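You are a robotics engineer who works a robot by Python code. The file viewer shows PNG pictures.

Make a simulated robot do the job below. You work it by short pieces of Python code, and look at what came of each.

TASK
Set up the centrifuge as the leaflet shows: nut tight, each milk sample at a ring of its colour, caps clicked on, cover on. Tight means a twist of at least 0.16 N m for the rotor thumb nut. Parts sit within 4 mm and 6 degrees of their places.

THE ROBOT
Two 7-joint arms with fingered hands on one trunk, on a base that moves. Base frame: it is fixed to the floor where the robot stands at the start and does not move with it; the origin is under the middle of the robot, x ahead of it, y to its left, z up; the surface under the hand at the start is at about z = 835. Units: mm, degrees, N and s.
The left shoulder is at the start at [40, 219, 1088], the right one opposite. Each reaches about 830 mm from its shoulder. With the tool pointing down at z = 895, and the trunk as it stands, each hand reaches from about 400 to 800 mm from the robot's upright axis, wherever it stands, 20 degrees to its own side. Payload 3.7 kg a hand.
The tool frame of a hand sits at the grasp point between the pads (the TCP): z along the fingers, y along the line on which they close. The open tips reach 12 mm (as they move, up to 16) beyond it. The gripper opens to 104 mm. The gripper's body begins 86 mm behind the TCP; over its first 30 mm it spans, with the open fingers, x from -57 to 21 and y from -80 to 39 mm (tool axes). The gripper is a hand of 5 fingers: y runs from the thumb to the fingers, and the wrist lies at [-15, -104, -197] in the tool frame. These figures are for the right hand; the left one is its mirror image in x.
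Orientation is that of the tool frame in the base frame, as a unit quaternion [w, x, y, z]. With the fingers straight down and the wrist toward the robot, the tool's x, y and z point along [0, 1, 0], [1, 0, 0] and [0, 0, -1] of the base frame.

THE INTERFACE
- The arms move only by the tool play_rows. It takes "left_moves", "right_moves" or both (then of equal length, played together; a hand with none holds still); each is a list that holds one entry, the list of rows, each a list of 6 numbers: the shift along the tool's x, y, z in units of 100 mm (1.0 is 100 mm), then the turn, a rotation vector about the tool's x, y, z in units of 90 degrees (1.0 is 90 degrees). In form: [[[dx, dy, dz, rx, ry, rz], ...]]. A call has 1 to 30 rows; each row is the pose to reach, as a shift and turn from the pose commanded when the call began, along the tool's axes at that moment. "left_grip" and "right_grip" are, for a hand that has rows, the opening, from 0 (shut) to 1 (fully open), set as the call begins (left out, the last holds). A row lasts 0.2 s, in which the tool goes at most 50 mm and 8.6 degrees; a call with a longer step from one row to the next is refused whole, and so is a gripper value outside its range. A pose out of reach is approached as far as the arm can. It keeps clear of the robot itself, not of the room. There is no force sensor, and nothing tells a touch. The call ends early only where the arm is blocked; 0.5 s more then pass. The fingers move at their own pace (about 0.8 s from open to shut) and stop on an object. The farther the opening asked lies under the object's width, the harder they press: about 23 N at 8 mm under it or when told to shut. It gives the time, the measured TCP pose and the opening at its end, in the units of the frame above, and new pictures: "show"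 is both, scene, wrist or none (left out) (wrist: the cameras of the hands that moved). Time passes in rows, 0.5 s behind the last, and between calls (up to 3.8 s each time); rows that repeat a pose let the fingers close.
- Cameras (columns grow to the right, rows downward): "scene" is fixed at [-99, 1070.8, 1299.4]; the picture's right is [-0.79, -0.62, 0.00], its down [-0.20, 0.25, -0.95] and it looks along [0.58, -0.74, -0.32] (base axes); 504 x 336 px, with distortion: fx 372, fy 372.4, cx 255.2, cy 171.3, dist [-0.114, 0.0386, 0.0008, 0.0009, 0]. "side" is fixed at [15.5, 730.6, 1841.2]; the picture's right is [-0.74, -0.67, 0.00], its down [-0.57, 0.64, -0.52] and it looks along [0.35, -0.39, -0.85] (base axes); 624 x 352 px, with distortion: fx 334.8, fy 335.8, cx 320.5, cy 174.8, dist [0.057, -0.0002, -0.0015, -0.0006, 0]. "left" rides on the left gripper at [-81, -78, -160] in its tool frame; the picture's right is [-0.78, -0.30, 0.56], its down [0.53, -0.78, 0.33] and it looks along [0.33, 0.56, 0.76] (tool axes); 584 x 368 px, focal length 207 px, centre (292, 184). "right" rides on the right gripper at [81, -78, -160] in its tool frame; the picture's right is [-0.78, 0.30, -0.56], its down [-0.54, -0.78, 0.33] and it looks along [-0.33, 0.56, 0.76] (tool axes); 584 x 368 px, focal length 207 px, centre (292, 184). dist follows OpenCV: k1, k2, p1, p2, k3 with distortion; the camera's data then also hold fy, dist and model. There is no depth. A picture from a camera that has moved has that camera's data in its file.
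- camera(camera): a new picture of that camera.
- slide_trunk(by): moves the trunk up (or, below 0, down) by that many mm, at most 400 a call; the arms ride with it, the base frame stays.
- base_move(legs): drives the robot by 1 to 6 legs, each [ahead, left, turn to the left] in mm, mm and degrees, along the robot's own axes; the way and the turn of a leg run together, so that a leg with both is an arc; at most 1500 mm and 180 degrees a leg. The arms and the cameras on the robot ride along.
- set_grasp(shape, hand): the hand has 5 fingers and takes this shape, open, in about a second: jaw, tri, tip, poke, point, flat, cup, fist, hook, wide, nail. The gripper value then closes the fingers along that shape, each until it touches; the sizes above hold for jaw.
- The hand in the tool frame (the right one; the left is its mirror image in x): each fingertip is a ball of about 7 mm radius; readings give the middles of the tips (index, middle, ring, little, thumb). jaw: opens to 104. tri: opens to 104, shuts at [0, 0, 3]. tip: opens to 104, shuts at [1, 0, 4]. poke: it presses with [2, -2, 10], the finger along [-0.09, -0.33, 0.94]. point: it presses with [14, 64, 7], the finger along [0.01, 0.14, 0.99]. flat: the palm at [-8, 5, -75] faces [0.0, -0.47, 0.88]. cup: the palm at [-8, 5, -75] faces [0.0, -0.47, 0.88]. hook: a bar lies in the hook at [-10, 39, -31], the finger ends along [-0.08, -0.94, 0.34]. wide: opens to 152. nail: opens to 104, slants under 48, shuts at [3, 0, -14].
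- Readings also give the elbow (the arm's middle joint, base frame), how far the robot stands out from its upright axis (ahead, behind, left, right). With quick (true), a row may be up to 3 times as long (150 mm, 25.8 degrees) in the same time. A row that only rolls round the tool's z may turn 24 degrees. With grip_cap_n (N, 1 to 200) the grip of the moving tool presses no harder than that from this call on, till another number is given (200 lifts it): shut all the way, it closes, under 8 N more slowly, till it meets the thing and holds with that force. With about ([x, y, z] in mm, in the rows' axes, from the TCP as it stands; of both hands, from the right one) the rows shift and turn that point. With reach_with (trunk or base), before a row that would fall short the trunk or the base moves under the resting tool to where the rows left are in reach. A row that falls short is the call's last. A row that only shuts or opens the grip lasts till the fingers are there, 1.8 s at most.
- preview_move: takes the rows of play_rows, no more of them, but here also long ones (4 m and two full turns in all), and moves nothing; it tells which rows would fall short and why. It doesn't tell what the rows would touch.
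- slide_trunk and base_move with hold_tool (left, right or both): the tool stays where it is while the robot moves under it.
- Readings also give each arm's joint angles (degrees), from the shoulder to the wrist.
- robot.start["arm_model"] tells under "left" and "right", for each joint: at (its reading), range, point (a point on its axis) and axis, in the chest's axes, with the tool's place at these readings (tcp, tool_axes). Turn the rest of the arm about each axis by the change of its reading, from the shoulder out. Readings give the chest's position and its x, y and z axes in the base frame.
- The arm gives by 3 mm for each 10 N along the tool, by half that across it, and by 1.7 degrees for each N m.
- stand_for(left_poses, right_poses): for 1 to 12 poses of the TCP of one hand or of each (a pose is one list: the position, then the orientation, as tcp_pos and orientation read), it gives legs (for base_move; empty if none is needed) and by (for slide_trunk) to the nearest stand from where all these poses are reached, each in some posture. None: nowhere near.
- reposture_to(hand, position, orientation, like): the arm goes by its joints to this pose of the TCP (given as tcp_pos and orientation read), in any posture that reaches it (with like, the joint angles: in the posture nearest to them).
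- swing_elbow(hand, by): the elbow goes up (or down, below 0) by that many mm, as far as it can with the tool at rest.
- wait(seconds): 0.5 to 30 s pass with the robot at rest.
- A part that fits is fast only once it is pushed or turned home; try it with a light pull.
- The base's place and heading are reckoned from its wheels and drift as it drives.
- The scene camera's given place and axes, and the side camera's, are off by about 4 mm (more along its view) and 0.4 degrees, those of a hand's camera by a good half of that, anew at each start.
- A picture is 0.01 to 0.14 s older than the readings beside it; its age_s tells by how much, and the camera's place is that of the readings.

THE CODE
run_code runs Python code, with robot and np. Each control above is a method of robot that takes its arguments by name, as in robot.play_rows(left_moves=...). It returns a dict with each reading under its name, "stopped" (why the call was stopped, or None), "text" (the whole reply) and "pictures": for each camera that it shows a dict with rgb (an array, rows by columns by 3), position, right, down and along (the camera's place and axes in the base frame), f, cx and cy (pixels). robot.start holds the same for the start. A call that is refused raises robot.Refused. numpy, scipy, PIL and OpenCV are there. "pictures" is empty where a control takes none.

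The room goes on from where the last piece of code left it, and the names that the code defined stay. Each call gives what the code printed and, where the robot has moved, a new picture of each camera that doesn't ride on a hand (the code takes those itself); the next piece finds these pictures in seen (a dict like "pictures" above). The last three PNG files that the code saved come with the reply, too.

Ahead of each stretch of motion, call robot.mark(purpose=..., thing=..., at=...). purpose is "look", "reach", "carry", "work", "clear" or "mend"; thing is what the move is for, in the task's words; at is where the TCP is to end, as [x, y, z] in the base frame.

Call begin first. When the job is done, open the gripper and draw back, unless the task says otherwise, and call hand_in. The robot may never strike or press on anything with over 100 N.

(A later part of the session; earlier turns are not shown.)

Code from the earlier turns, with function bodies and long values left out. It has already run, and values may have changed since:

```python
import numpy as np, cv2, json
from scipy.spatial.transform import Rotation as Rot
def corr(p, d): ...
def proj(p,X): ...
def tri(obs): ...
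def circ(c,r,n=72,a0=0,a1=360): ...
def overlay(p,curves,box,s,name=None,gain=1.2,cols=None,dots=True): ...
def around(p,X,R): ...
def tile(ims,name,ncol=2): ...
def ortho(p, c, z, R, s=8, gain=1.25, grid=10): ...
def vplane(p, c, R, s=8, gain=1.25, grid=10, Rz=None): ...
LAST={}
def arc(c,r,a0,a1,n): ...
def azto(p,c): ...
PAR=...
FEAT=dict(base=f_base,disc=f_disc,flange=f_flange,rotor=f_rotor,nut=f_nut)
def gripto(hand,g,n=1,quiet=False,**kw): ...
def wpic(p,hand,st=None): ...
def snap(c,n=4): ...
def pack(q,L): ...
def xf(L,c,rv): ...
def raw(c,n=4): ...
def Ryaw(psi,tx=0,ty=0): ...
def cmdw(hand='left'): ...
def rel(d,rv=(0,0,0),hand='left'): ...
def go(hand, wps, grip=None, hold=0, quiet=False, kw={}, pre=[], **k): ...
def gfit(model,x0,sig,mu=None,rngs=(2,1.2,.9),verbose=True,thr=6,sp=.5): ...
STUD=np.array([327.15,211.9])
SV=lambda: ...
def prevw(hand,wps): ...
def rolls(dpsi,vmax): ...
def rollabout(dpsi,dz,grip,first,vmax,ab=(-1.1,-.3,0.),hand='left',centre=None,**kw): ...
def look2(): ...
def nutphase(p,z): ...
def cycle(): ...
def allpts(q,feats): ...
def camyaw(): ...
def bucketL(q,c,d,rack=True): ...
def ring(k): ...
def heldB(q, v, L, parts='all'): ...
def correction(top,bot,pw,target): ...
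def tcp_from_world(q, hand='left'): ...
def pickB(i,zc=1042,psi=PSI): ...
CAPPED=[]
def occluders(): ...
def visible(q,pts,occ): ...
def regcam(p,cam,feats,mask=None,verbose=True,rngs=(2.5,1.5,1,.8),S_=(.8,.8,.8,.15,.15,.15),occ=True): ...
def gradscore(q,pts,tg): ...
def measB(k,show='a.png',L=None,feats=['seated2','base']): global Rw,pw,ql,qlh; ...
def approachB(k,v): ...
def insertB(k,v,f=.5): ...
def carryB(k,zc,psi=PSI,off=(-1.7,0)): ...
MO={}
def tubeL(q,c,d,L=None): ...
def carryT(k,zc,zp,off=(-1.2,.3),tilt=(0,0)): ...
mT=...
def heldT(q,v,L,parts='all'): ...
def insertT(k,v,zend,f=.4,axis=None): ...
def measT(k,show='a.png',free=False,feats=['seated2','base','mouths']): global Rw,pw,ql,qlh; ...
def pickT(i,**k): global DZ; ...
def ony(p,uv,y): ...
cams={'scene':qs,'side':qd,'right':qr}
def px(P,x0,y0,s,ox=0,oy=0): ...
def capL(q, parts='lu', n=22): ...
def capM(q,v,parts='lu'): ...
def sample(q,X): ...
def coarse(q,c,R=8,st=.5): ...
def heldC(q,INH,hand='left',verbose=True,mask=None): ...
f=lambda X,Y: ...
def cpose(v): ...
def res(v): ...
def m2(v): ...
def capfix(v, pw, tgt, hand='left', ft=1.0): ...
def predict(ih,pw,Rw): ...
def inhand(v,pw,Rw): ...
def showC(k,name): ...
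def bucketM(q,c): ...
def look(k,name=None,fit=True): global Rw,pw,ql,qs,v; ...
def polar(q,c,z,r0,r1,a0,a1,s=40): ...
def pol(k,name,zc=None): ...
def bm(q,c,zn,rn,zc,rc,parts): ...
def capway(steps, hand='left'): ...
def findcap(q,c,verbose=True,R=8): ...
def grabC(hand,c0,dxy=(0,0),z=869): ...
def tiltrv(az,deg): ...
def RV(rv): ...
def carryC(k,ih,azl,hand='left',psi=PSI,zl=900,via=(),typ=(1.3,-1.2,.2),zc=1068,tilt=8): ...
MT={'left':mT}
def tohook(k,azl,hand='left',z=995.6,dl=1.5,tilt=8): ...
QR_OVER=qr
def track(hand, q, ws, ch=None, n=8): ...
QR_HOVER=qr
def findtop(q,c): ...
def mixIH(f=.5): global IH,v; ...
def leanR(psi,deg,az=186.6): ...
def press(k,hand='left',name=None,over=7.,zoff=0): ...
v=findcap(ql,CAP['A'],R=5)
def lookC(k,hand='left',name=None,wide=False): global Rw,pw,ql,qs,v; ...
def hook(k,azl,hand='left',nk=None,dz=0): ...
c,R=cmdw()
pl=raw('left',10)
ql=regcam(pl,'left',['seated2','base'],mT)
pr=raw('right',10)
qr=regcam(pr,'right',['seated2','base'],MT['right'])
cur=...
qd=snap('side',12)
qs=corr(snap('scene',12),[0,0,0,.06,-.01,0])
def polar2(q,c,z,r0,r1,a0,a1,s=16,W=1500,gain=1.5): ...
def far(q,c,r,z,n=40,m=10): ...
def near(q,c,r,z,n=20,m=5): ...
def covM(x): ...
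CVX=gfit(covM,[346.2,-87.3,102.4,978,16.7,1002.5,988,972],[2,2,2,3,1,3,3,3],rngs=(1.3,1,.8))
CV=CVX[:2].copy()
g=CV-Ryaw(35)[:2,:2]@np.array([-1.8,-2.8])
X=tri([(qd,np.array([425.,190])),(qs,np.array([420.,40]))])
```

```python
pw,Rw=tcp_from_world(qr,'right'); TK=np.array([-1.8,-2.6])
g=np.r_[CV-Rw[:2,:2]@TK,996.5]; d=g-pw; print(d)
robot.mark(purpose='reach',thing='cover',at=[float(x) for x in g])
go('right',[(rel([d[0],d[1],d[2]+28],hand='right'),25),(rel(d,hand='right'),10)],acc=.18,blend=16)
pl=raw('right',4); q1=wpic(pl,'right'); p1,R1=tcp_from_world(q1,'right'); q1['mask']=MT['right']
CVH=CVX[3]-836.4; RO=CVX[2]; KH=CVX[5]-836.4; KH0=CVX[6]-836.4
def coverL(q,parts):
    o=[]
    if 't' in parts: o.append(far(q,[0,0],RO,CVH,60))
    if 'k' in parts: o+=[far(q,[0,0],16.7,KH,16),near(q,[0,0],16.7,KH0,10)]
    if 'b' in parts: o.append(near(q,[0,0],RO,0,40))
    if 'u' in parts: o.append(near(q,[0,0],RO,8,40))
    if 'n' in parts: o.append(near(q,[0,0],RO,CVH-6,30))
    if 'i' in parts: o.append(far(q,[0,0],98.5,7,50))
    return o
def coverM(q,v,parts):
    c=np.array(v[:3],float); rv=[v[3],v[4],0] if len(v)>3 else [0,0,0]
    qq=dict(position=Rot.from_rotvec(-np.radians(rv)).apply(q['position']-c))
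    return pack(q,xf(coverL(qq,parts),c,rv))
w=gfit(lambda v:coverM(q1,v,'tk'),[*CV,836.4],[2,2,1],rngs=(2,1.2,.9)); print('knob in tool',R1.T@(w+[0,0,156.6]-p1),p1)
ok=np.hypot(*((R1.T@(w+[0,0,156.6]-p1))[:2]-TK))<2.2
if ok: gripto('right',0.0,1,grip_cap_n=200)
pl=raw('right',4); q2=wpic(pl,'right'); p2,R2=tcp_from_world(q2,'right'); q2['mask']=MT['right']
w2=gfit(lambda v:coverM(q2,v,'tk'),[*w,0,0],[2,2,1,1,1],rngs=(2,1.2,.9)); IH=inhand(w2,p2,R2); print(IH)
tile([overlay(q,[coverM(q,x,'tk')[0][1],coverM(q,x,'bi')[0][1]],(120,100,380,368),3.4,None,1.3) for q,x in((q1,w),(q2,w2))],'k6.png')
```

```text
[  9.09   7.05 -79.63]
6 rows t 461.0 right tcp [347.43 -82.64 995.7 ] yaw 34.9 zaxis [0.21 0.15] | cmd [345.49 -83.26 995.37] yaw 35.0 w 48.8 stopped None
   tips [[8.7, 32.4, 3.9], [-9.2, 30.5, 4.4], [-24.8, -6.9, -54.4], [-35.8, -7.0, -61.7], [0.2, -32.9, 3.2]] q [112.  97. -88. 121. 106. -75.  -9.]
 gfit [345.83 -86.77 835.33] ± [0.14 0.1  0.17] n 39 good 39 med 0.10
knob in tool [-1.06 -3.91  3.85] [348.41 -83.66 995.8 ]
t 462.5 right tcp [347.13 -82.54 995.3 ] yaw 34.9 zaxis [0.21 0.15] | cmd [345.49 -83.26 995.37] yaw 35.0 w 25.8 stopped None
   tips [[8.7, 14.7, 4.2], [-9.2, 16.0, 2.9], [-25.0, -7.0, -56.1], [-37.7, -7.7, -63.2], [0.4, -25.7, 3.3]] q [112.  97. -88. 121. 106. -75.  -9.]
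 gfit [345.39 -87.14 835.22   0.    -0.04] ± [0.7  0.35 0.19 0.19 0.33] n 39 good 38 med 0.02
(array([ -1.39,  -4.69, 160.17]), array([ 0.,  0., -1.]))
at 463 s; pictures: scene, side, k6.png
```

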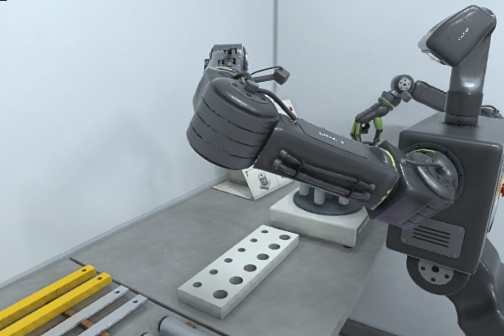

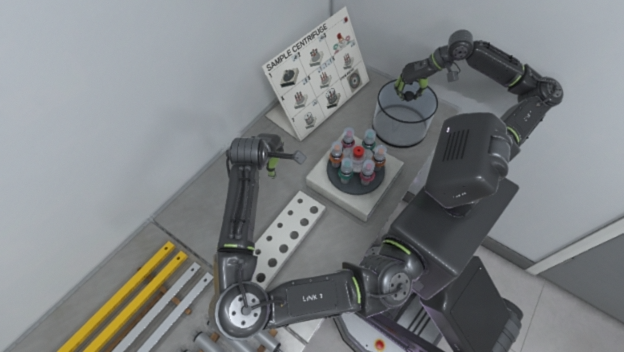

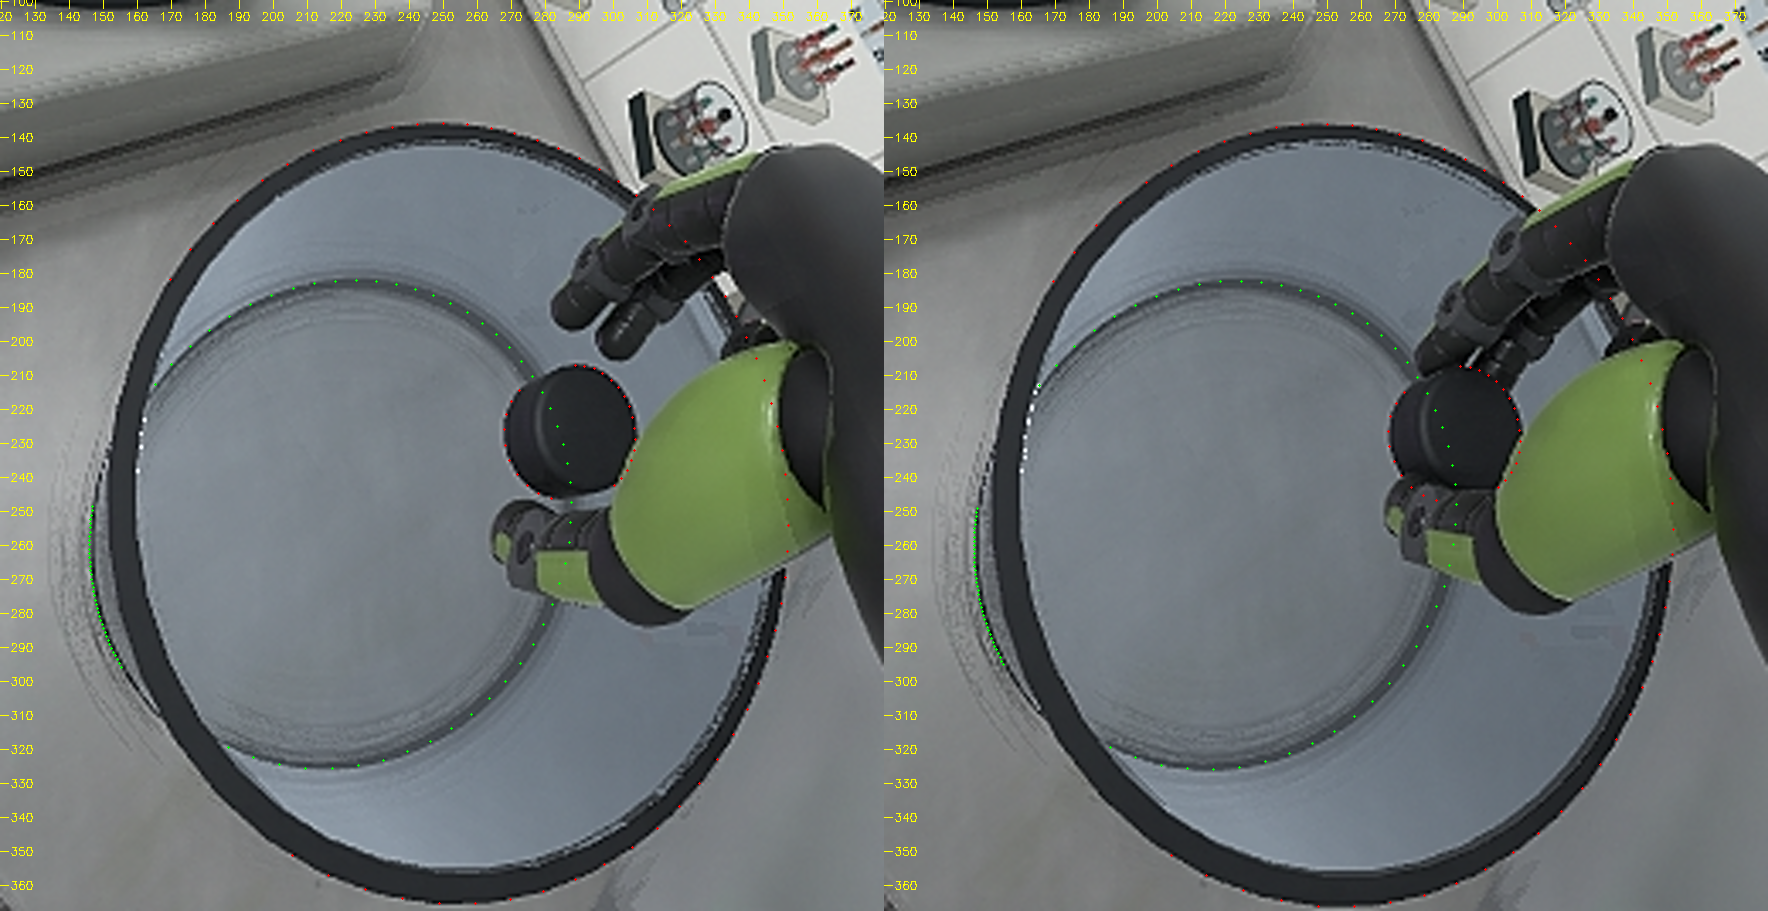

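```python
robot.mark(purpose='carry',thing='cover',at=[327.,212.,1058.])
go('right',[(rel([0,0,25],hand='right'),8)],acc=.1)
pl=raw('right',4); q3=wpic(pl,'right'); p3,R3=tcp_from_world(q3,'right'); q3['mask']=MT['right']
x0=predict(IH,p3,R3); best=None
for o in [(0,0),(4,0),(-4,0),(0,4),(0,-4)]:
    w3=gfit(lambda v:coverM(q3,v,'tki'),x0+[o[0],o[1],0,np.degrees(o[1]/157),-np.degrees(o[0]/157)],[6,6,1.5,3,3],rngs=(2.5,1.5,1),verbose=False)
    if best is None or gfit.score>best[0]: best=(gfit.score,w3)
w3=best[1]; print(x0,best,inhand(w3,p3,R3),p3-cmdw('right')[0])
overlay(q3,[coverM(q3,w3,'tk')[0][1],coverM(q3,w3,'bi')[0][1]],(120,100,380,368),4.5,'k7.png',1.3)
```

```text
4 rows t 463.8 right tcp [ 347.33  -83.04 1020.9 ] yaw 34.9 zaxis [0.21 0.15] | cmd [ 345.49  -83.26 1020.37] yaw 35.0 w 21.2 stopped None
   tips [[8.1, 12.5, 4.1], [-10.1, 15.8, 4.5], [-25.5, -6.3, -65.2], [-37.0, -5.9, -69.7], [-0.1, -25.1, 2.9]] q [114.  95. -85. 119. 108. -79.  -8.]
[345.28 -89.19 861.16  -0.    -0.01] (50, array([346.43, -88.06, 860.66,   0.58,  -0.32])) (array([ -1.13,  -3.09, 160.68]), array([-0.  , -0.01, -1.  ])) [ 2.58 -2.35  0.97]
at 464 s; pictures: scene, side, k7.png
```

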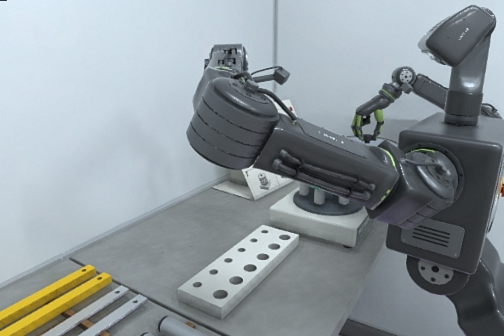

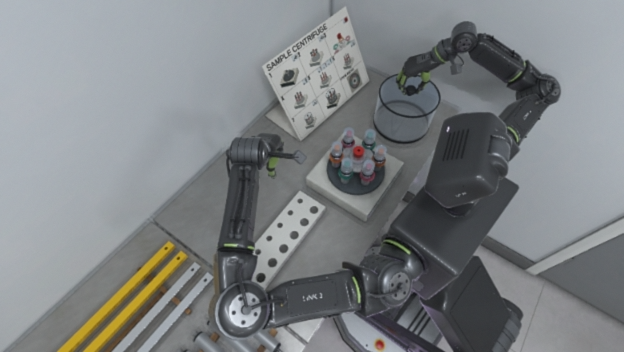

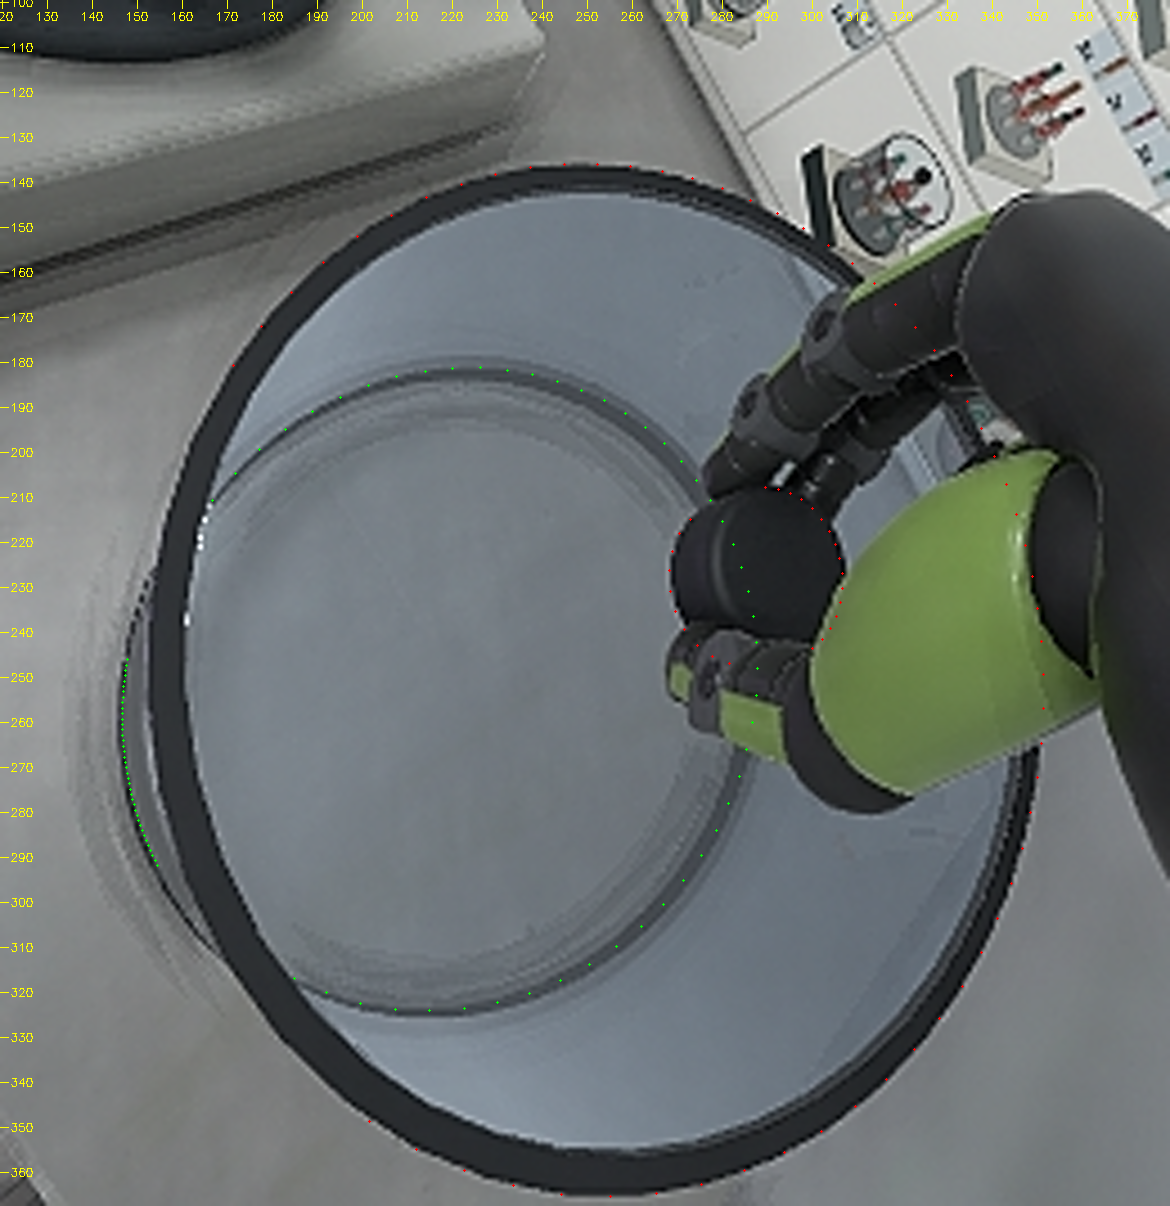

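```python
IH=inhand(w3,p3,R3); YC=52; R1=Ryaw(YC); DC=np.array([PAR['sx'],PAR['sy']]); print(DC)
g=np.r_[DC,1036.]-R1@IH[0]-[1.8,-1.5,.6]; c,R=cmdw('right'); print(g)
go('right',[([c[0],c[1],g[2]+5,40],34),([g[0],g[1],g[2]+2,YC],34)],acc=.12,blend=75)
print(LAST['right_elbow'])
def lookV(name):
    global qr,ql,qd,pw,Rw,v
    pr=raw('right',6); pl=raw('left',6); qd=snap('side',8)
    ql=regcam(pl,'left',['base'],mT); qr=regcam(pr,'right',['base'],MT['right']); pw,Rw=tcp_from_world(qr,'right')
    x0=predict(IH,pw,Rw); best=None
    for o in [(0,0),(3,0),(-3,0),(0,3),(0,-3)]:
        w=gfit(lambda v:coverM(qr,v,'tki'),x0+[o[0],o[1],0,np.degrees(o[1]/157),-np.degrees(o[0]/157)],[6,6,1.5,3,3],rngs=(2.,1.3,1),verbose=False)
        if best is None or gfit.score>best[0]: best=(gfit.score,w)
    print('   tcp-cmd',pw-cmdw('right')[0],'pred',x0,'right',best)
    v=gfit(lambda v:coverM(qr,v,'tki')+coverM(ql,v,'bu'),best[1],[6,6,1.5,3,3],rngs=(1.6,1.2,1)); print('   off',v[:2]-DC)
    disc=circ([*DC,905],96,60)
    tile([overlay(qr,[coverM(qr,v,'tk')[0][1],coverM(qr,v,'bi')[0][1],disc],(120,100,380,368),3.5,None,1.4),overlay(ql,[coverM(ql,v,'bu')[0][1],disc],(350,0,584,240),3.9,None,1.4)],name)
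lookV('m1.png')
```

```text
[327.13 211.66]
[ 326.34  216.29 1196.08]
18 rows t 468.0 right tcp [ 327.68  218.59 1200.1 ] yaw 51.9 zaxis [ 0.22 -0.08] | cmd [ 326.34  216.29 1198.08] yaw 52.0 w 21.2 stopped None
   tips [[8.1, 12.5, 4.1], [-10.1, 15.8, 4.5], [-25.0, -3.6, -64.8], [-37.4, -4.4, -71.1], [-1.0, -24.1, 2.9]] q [132.  40. -76. 107. 119. -82.  27.]
[222.1, -125.8, 1263.5]
   reg left [ 0.09  0.13  0.26 -0.07 -0.04 -0.  ] 18 0.1
   reg right [-0.16  0.12 -0.5  -0.08 -0.09 -0.  ] 42 0.07
   tcp-cmd [1.72 0.61 2.1 ] pred [ 327.01  213.14 1039.51    0.31   -0.06] right (51, array([ 326.75,  211.66, 1038.95,   -0.41,    0.2 ]))
 gfit [ 327.06  211.74 1039.07   -0.34    0.11] ± [0.23 0.15 0.19 0.09 0.13] n 89 good 58 med 0.21
   off [-0.07  0.09]
at 468 s; pictures: scene, side, m1.png
```

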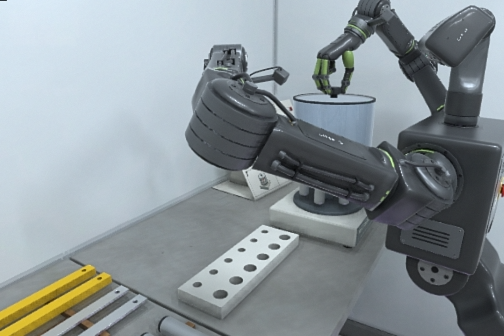

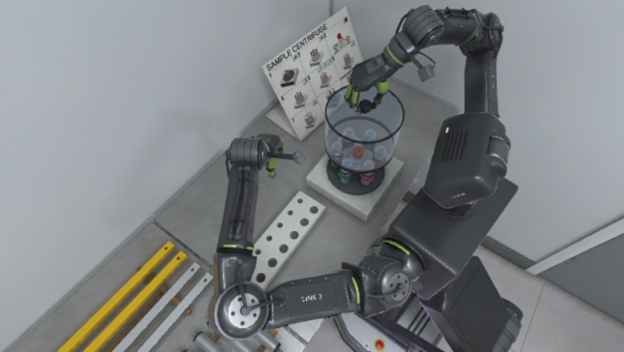

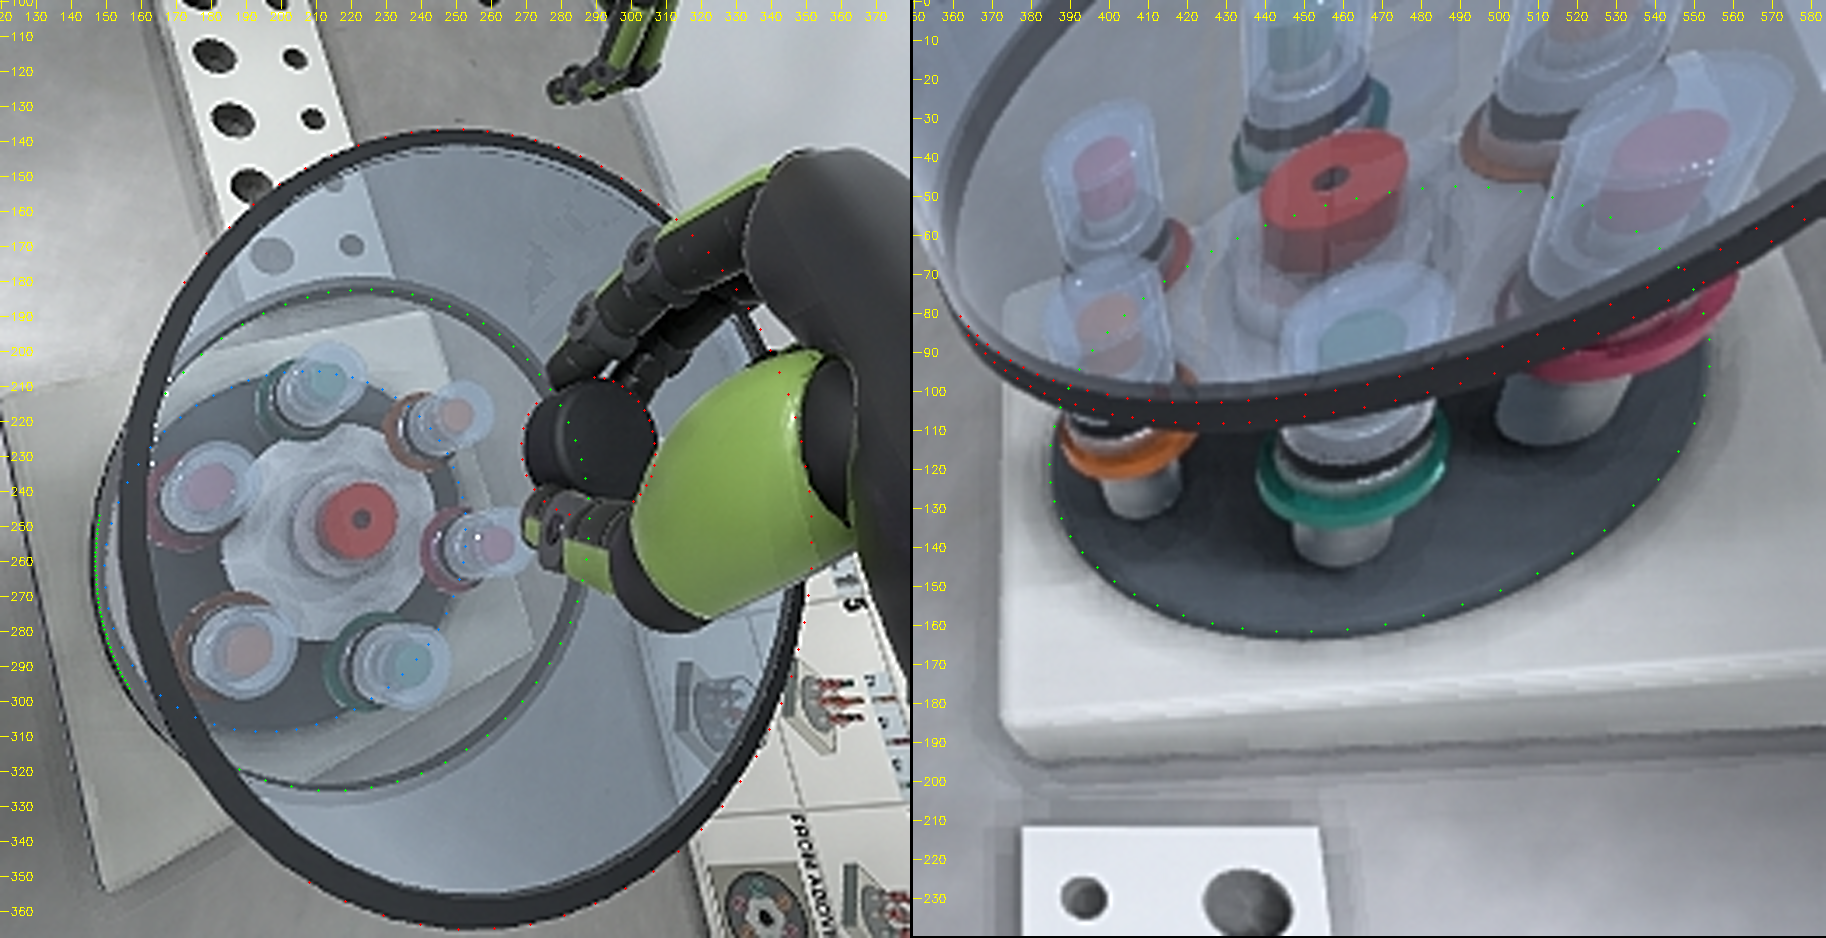

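```python
IH=inhand(v,pw,Rw); d=np.r_[DC,911.]-v[:3]+[0,.6,0]; print(d)
go('right',[(rel([d[0],d[1],d[2]+25],hand='right'),20),(rel(d,hand='right'),9)],acc=.08,blend=0)
def lookV(name):
    global qr,ql,qd,pw,Rw,v
    pr=raw('right',8); pl=raw('left',8); qd=snap('side',8)
    ql=regcam(pl,'left',['base'],mT); qr=regcam(pr,'right',['base'],MT['right']); pw,Rw=tcp_from_world(qr,'right')
    x0=predict(IH,pw,Rw); best=None
    for o in [(0,0),(3,0),(-3,0),(0,3),(0,-3)]:
        w=gfit(lambda v:coverM(qr,v,'tki'),x0+[o[0],o[1],0,np.degrees(o[1]/157),-np.degrees(o[0]/157)],[6,6,1.5,3,3],rngs=(2.,1.3,1),verbose=False)
        if best is None or gfit.score>best[0]: best=(gfit.score,w)
    v=best[1]; print('   tcp-cmd',pw-cmdw('right')[0],'pred',x0,'right',best,'off',v[:2]-DC)
    disc=circ([*DC,905],96,60)
    tile([overlay(qr,[coverM(qr,v,'tk')[0][1],coverM(qr,v,'bi')[0][1],disc],(120,100,380,368),3.5,None,1.4),overlay(ql,[coverM(ql,v,'b')[0][1],disc],(350,0,584,240),3.9,None,1.4)],name)
lookV('m2.png')
tile([polar2(qr,DC,905,90,108,0,360),polar2(qr,DC,v[2],90,108,0,360),polar2(ql,DC,v[2],90,110,-10,190),polar2(qd,DC,v[2],90,110,20,220)],'m3.png',1)
```

```text
[   0.07    0.51 -128.07]
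11 rows t 470.7 right tcp [ 326.88  217.69 1070.5 ] yaw 52.1 zaxis [0. 0.] | cmd [ 326.41  216.8  1070.01] yaw 52.0 w 21.1 stopped None
   tips [[8.1, 12.5, 4.1], [-10.1, 15.8, 4.5], [-25.0, -3.6, -64.8], [-37.4, -4.4, -71.1], [-1.0, -24.1, 2.9]] q [121.  47. -83. 128. 105. -68.  35.]
   reg left [ 0.03  0.18  0.27 -0.07 -0.04  0.01] 16 0.1
   reg right [-0.18 -0.23 -0.42  0.   -0.04  0.08] 33 0.18
   tcp-cmd [ 1.19 -1.41  0.84] pred [326.6  210.73 909.73  -0.16   0.11] right (52, array([324.72, 211.55, 909.55,   0.19,   0.97])) off [-2.41 -0.1 ]
at 471 s; pictures: scene, side, m2.png, m3.png
```

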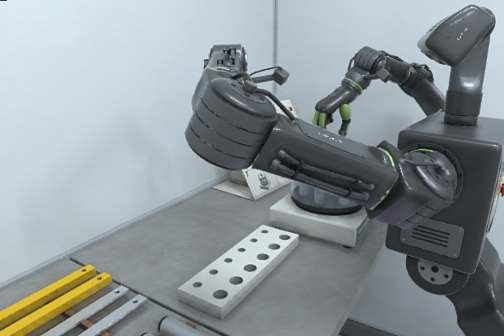

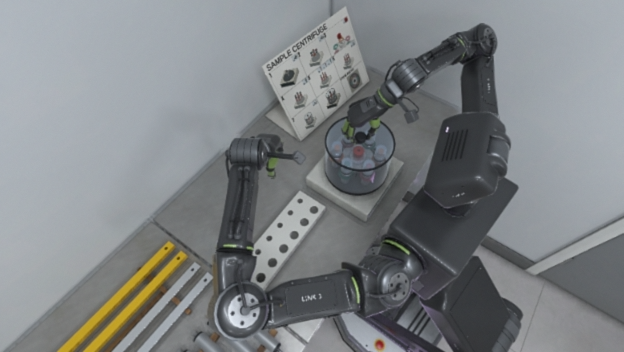

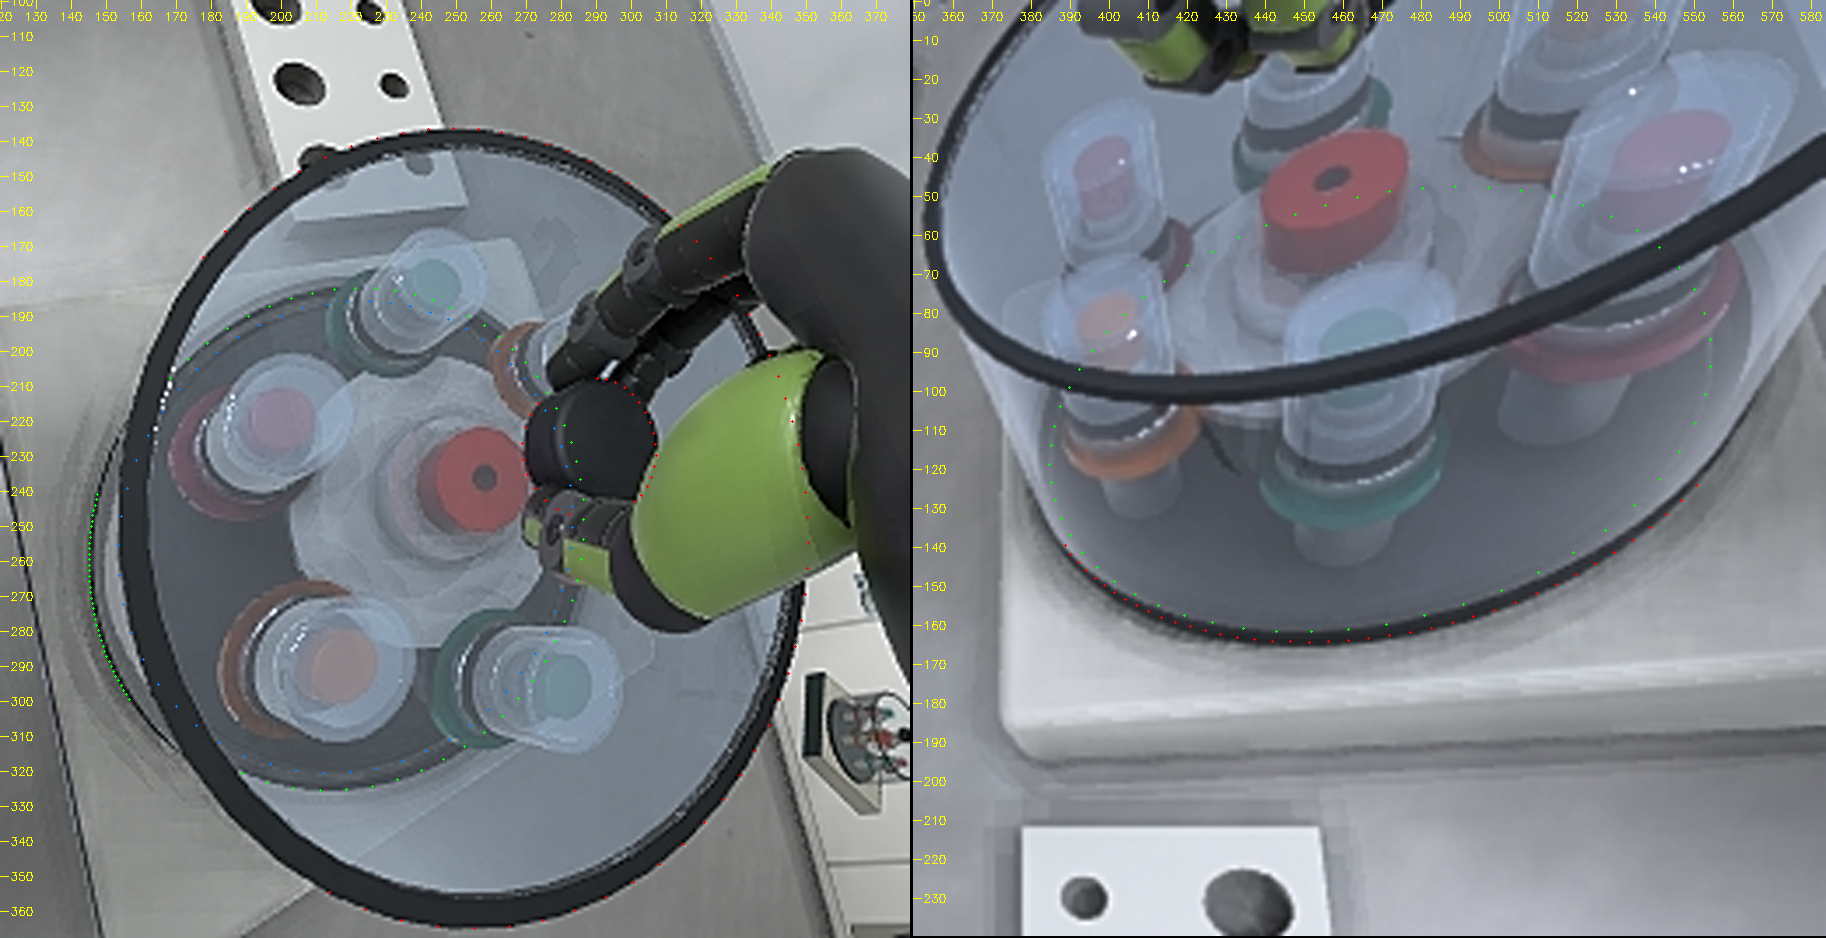

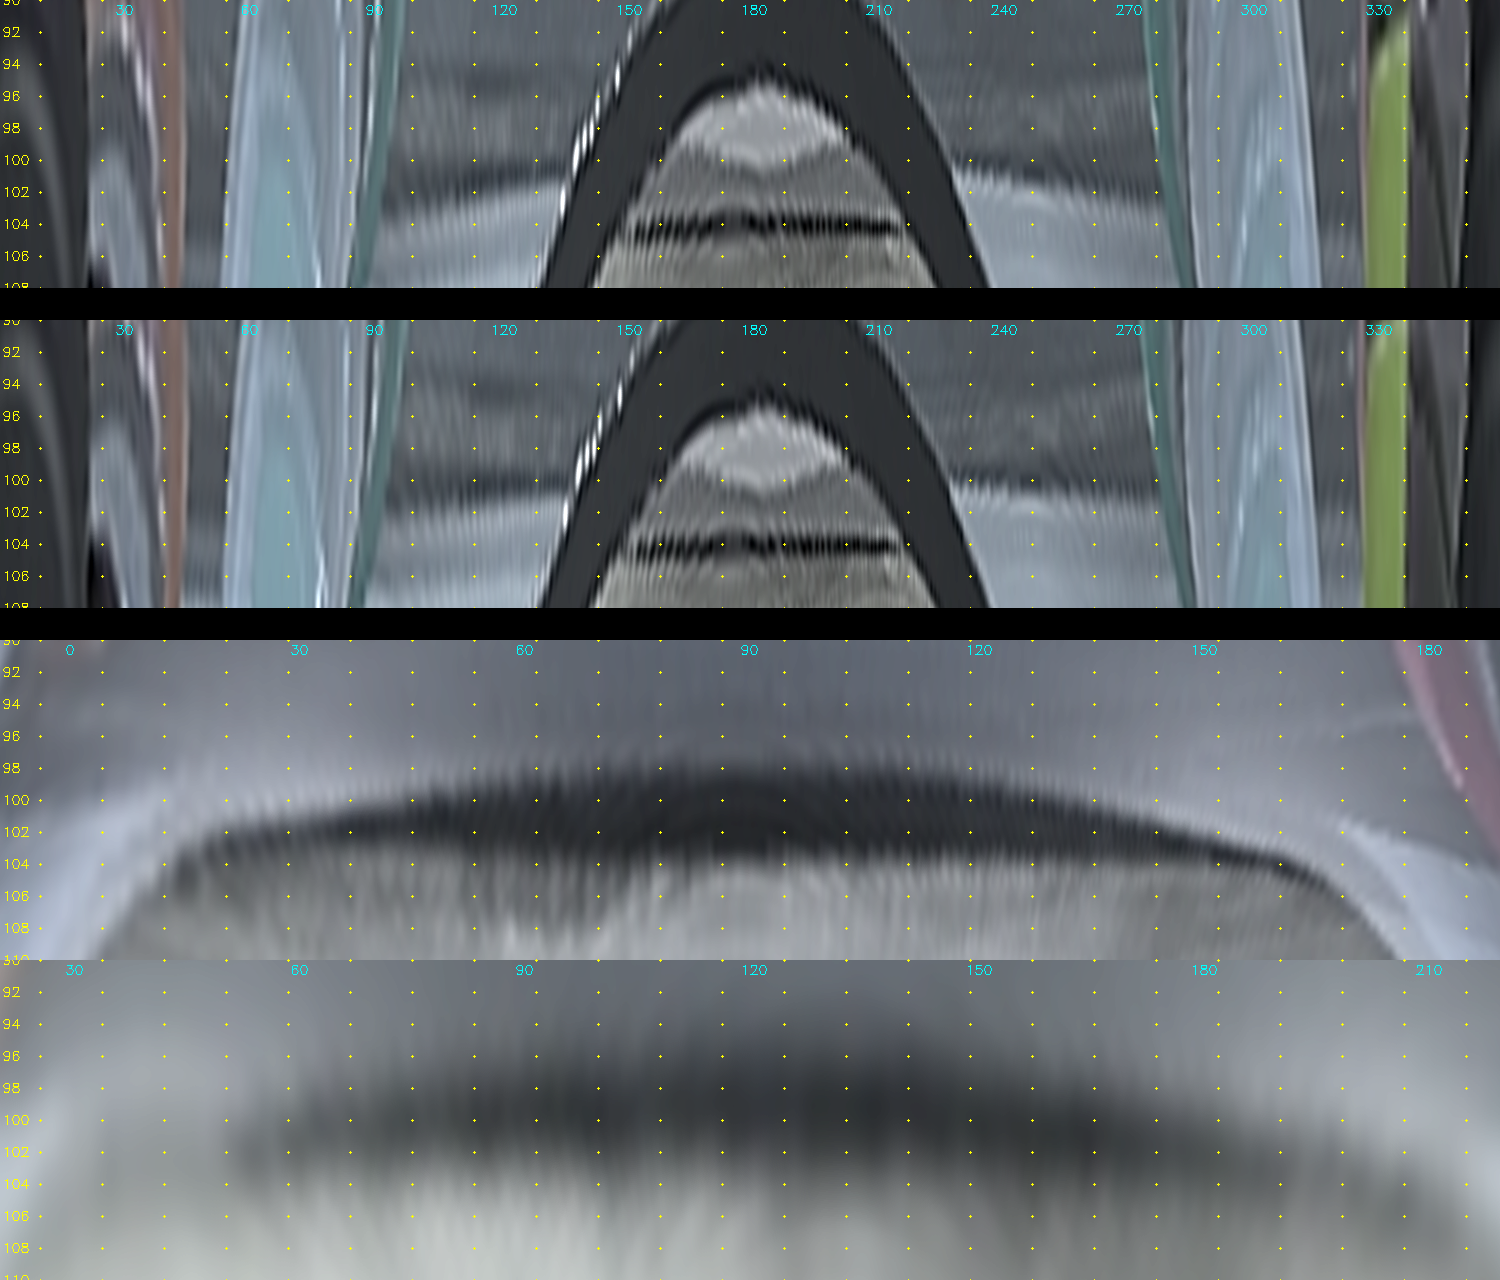

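```python
IH=inhand(v,pw,Rw)
go('right',[(rel([1.5,-.3,-2.5],hand='right'),2.5),(rel([1.5,-.3,-13],hand='right'),3.5)],acc=.06,blend=1)
lookV('m4.png')
tile([polar2(qr,DC,898.2,90,108,0,360),polar2(ql,DC,898.2,90,110,-10,190),polar2(qd,DC,898.2,90,110,20,220)],'m5.png',1)
```

```text
5 rows t 472.1 right tcp [ 328.98  217.88 1061.  ] yaw 52.1 zaxis [0.15 0.07] | cmd [ 327.91  216.5  1057.01] yaw 52.0 w 20.8 stopped None
   tips [[8.1, 12.5, 4.1], [-9.8, 16.3, 3.0], [-25.0, -3.6, -64.8], [-37.4, -4.4, -71.1], [-1.1, -24.4, 2.6]] q [120.  47. -84. 129. 103. -67.  35.]
   reg left [ 0.03 -0.1  -0.26  0.05  0.06  0.01] 13 0.1
   reg right [-0.46  0.04 -0.37 -0.04 -0.07  0.07] 33 0.27
   tcp-cmd [-0.14 -0.26  4.28] pred [325.08 212.36 899.99   0.18   0.91] right (55, array([326.85, 211.45, 900.66,   0.  ,   0.19])) off [-0.28 -0.2 ]
at 472 s; pictures: scene, side, m4.png, m5.png
```

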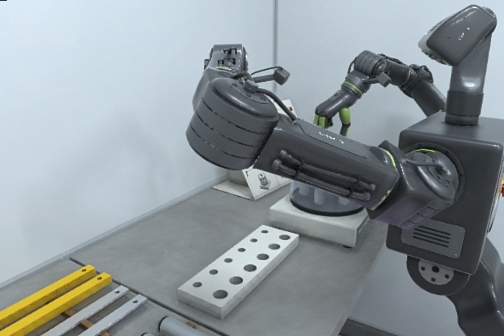

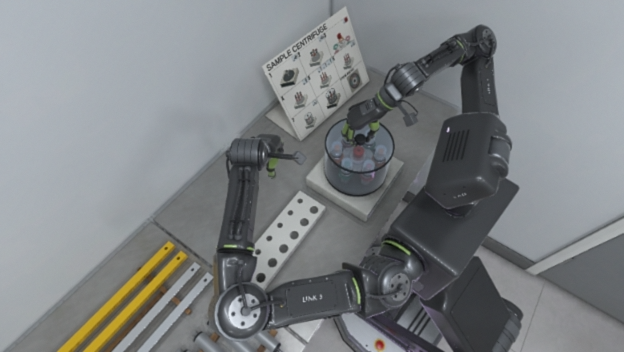

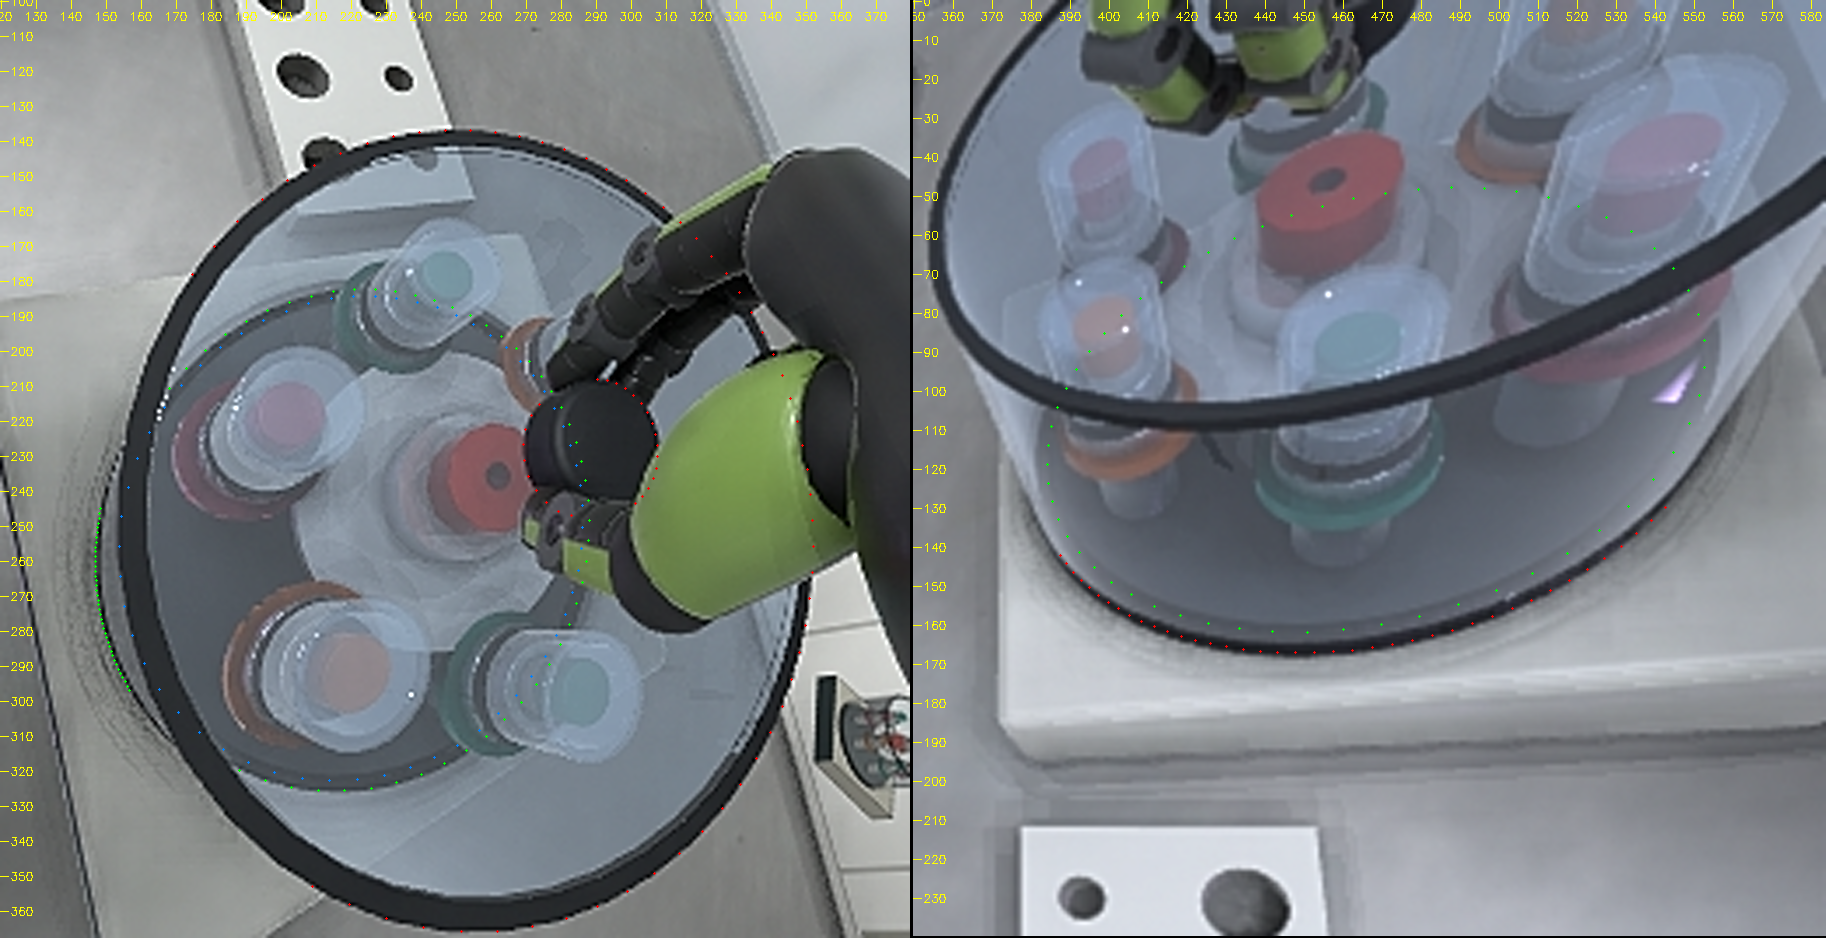

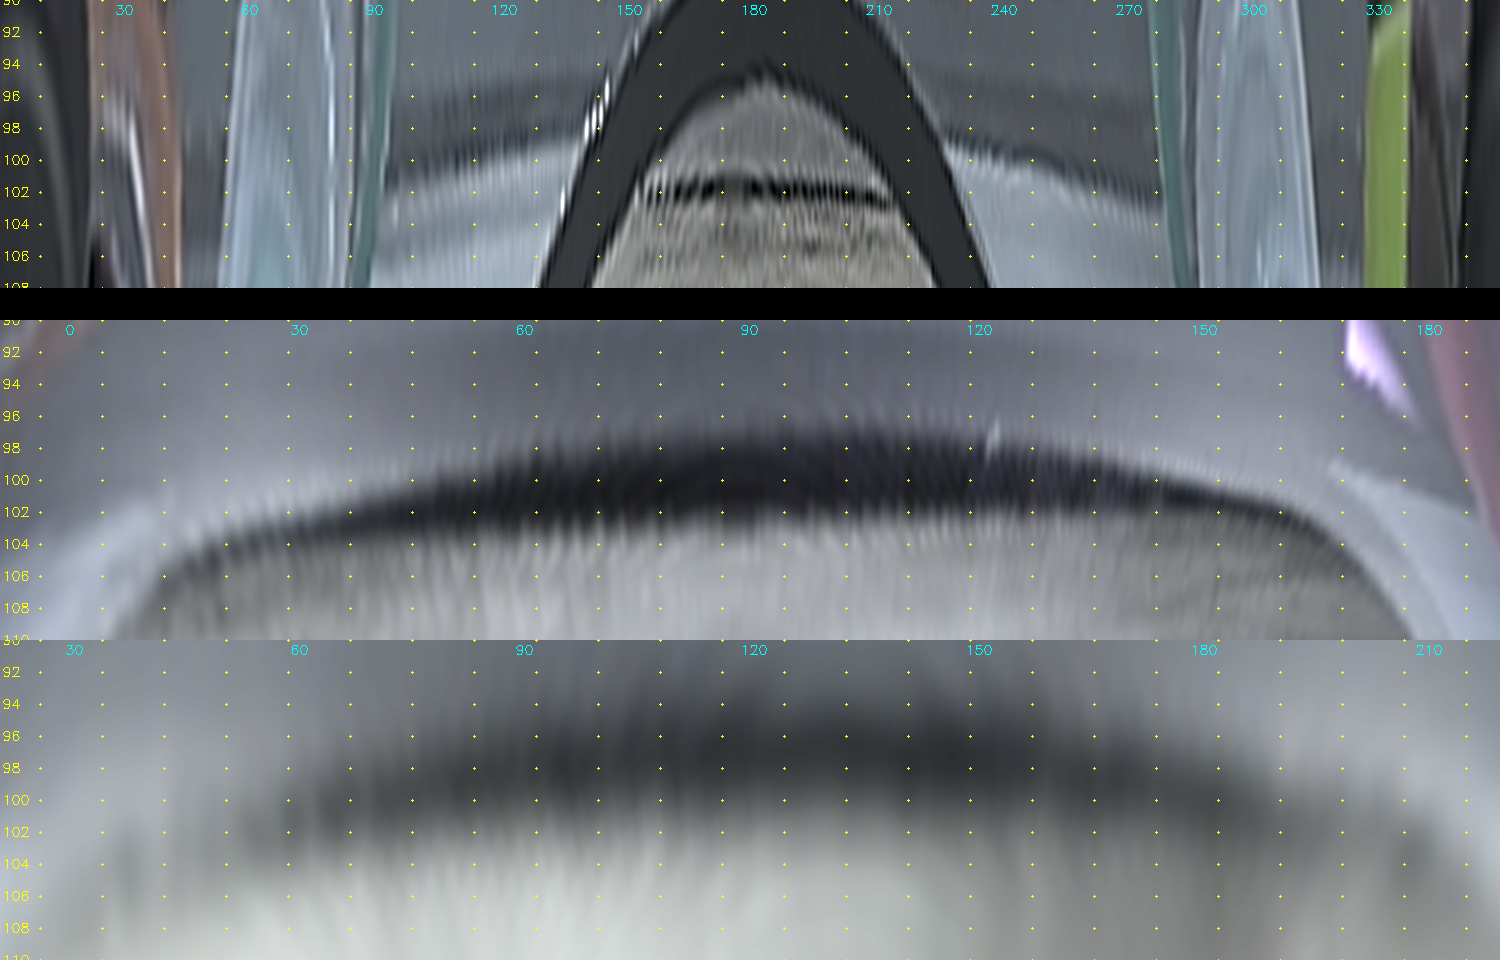

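```python
qs=corr(snap('scene',24),[0,0,0,.06,-.01,0])
c=np.array([327.6,211.7])
cur=[near(qs,c,102.4,898.2,40)[0],near(qs,c,102.4,905.2,40)[0],np.vstack([x[0] for x in FEAT['base'](PAR,qs)])]
a=overlay(qs,cur,(262,185,388,240),12,None,1.1)
qs0=cams['sc0']
b=overlay(QS0 if 'QS0' in globals() else qs,[far(qs,c,102.3,898.2+142.6,40)[0]],(280,120,388,175),12,None,1.1)
tile([a,b],'n1.png',1)
x=gfit(lambda v:pack(qs,[near(qs,c,102.4,v[0],40,25),near(qs,c,102.4,v[1],40,35)]),[898.2,908],[4,4],rngs=(1.2,1,.8))
```

```text
gfit [899.87 908.  ] ± [0.25 4.  ] n 40 good 40 med 0.10
at 472 s; pictures: n1.png
```

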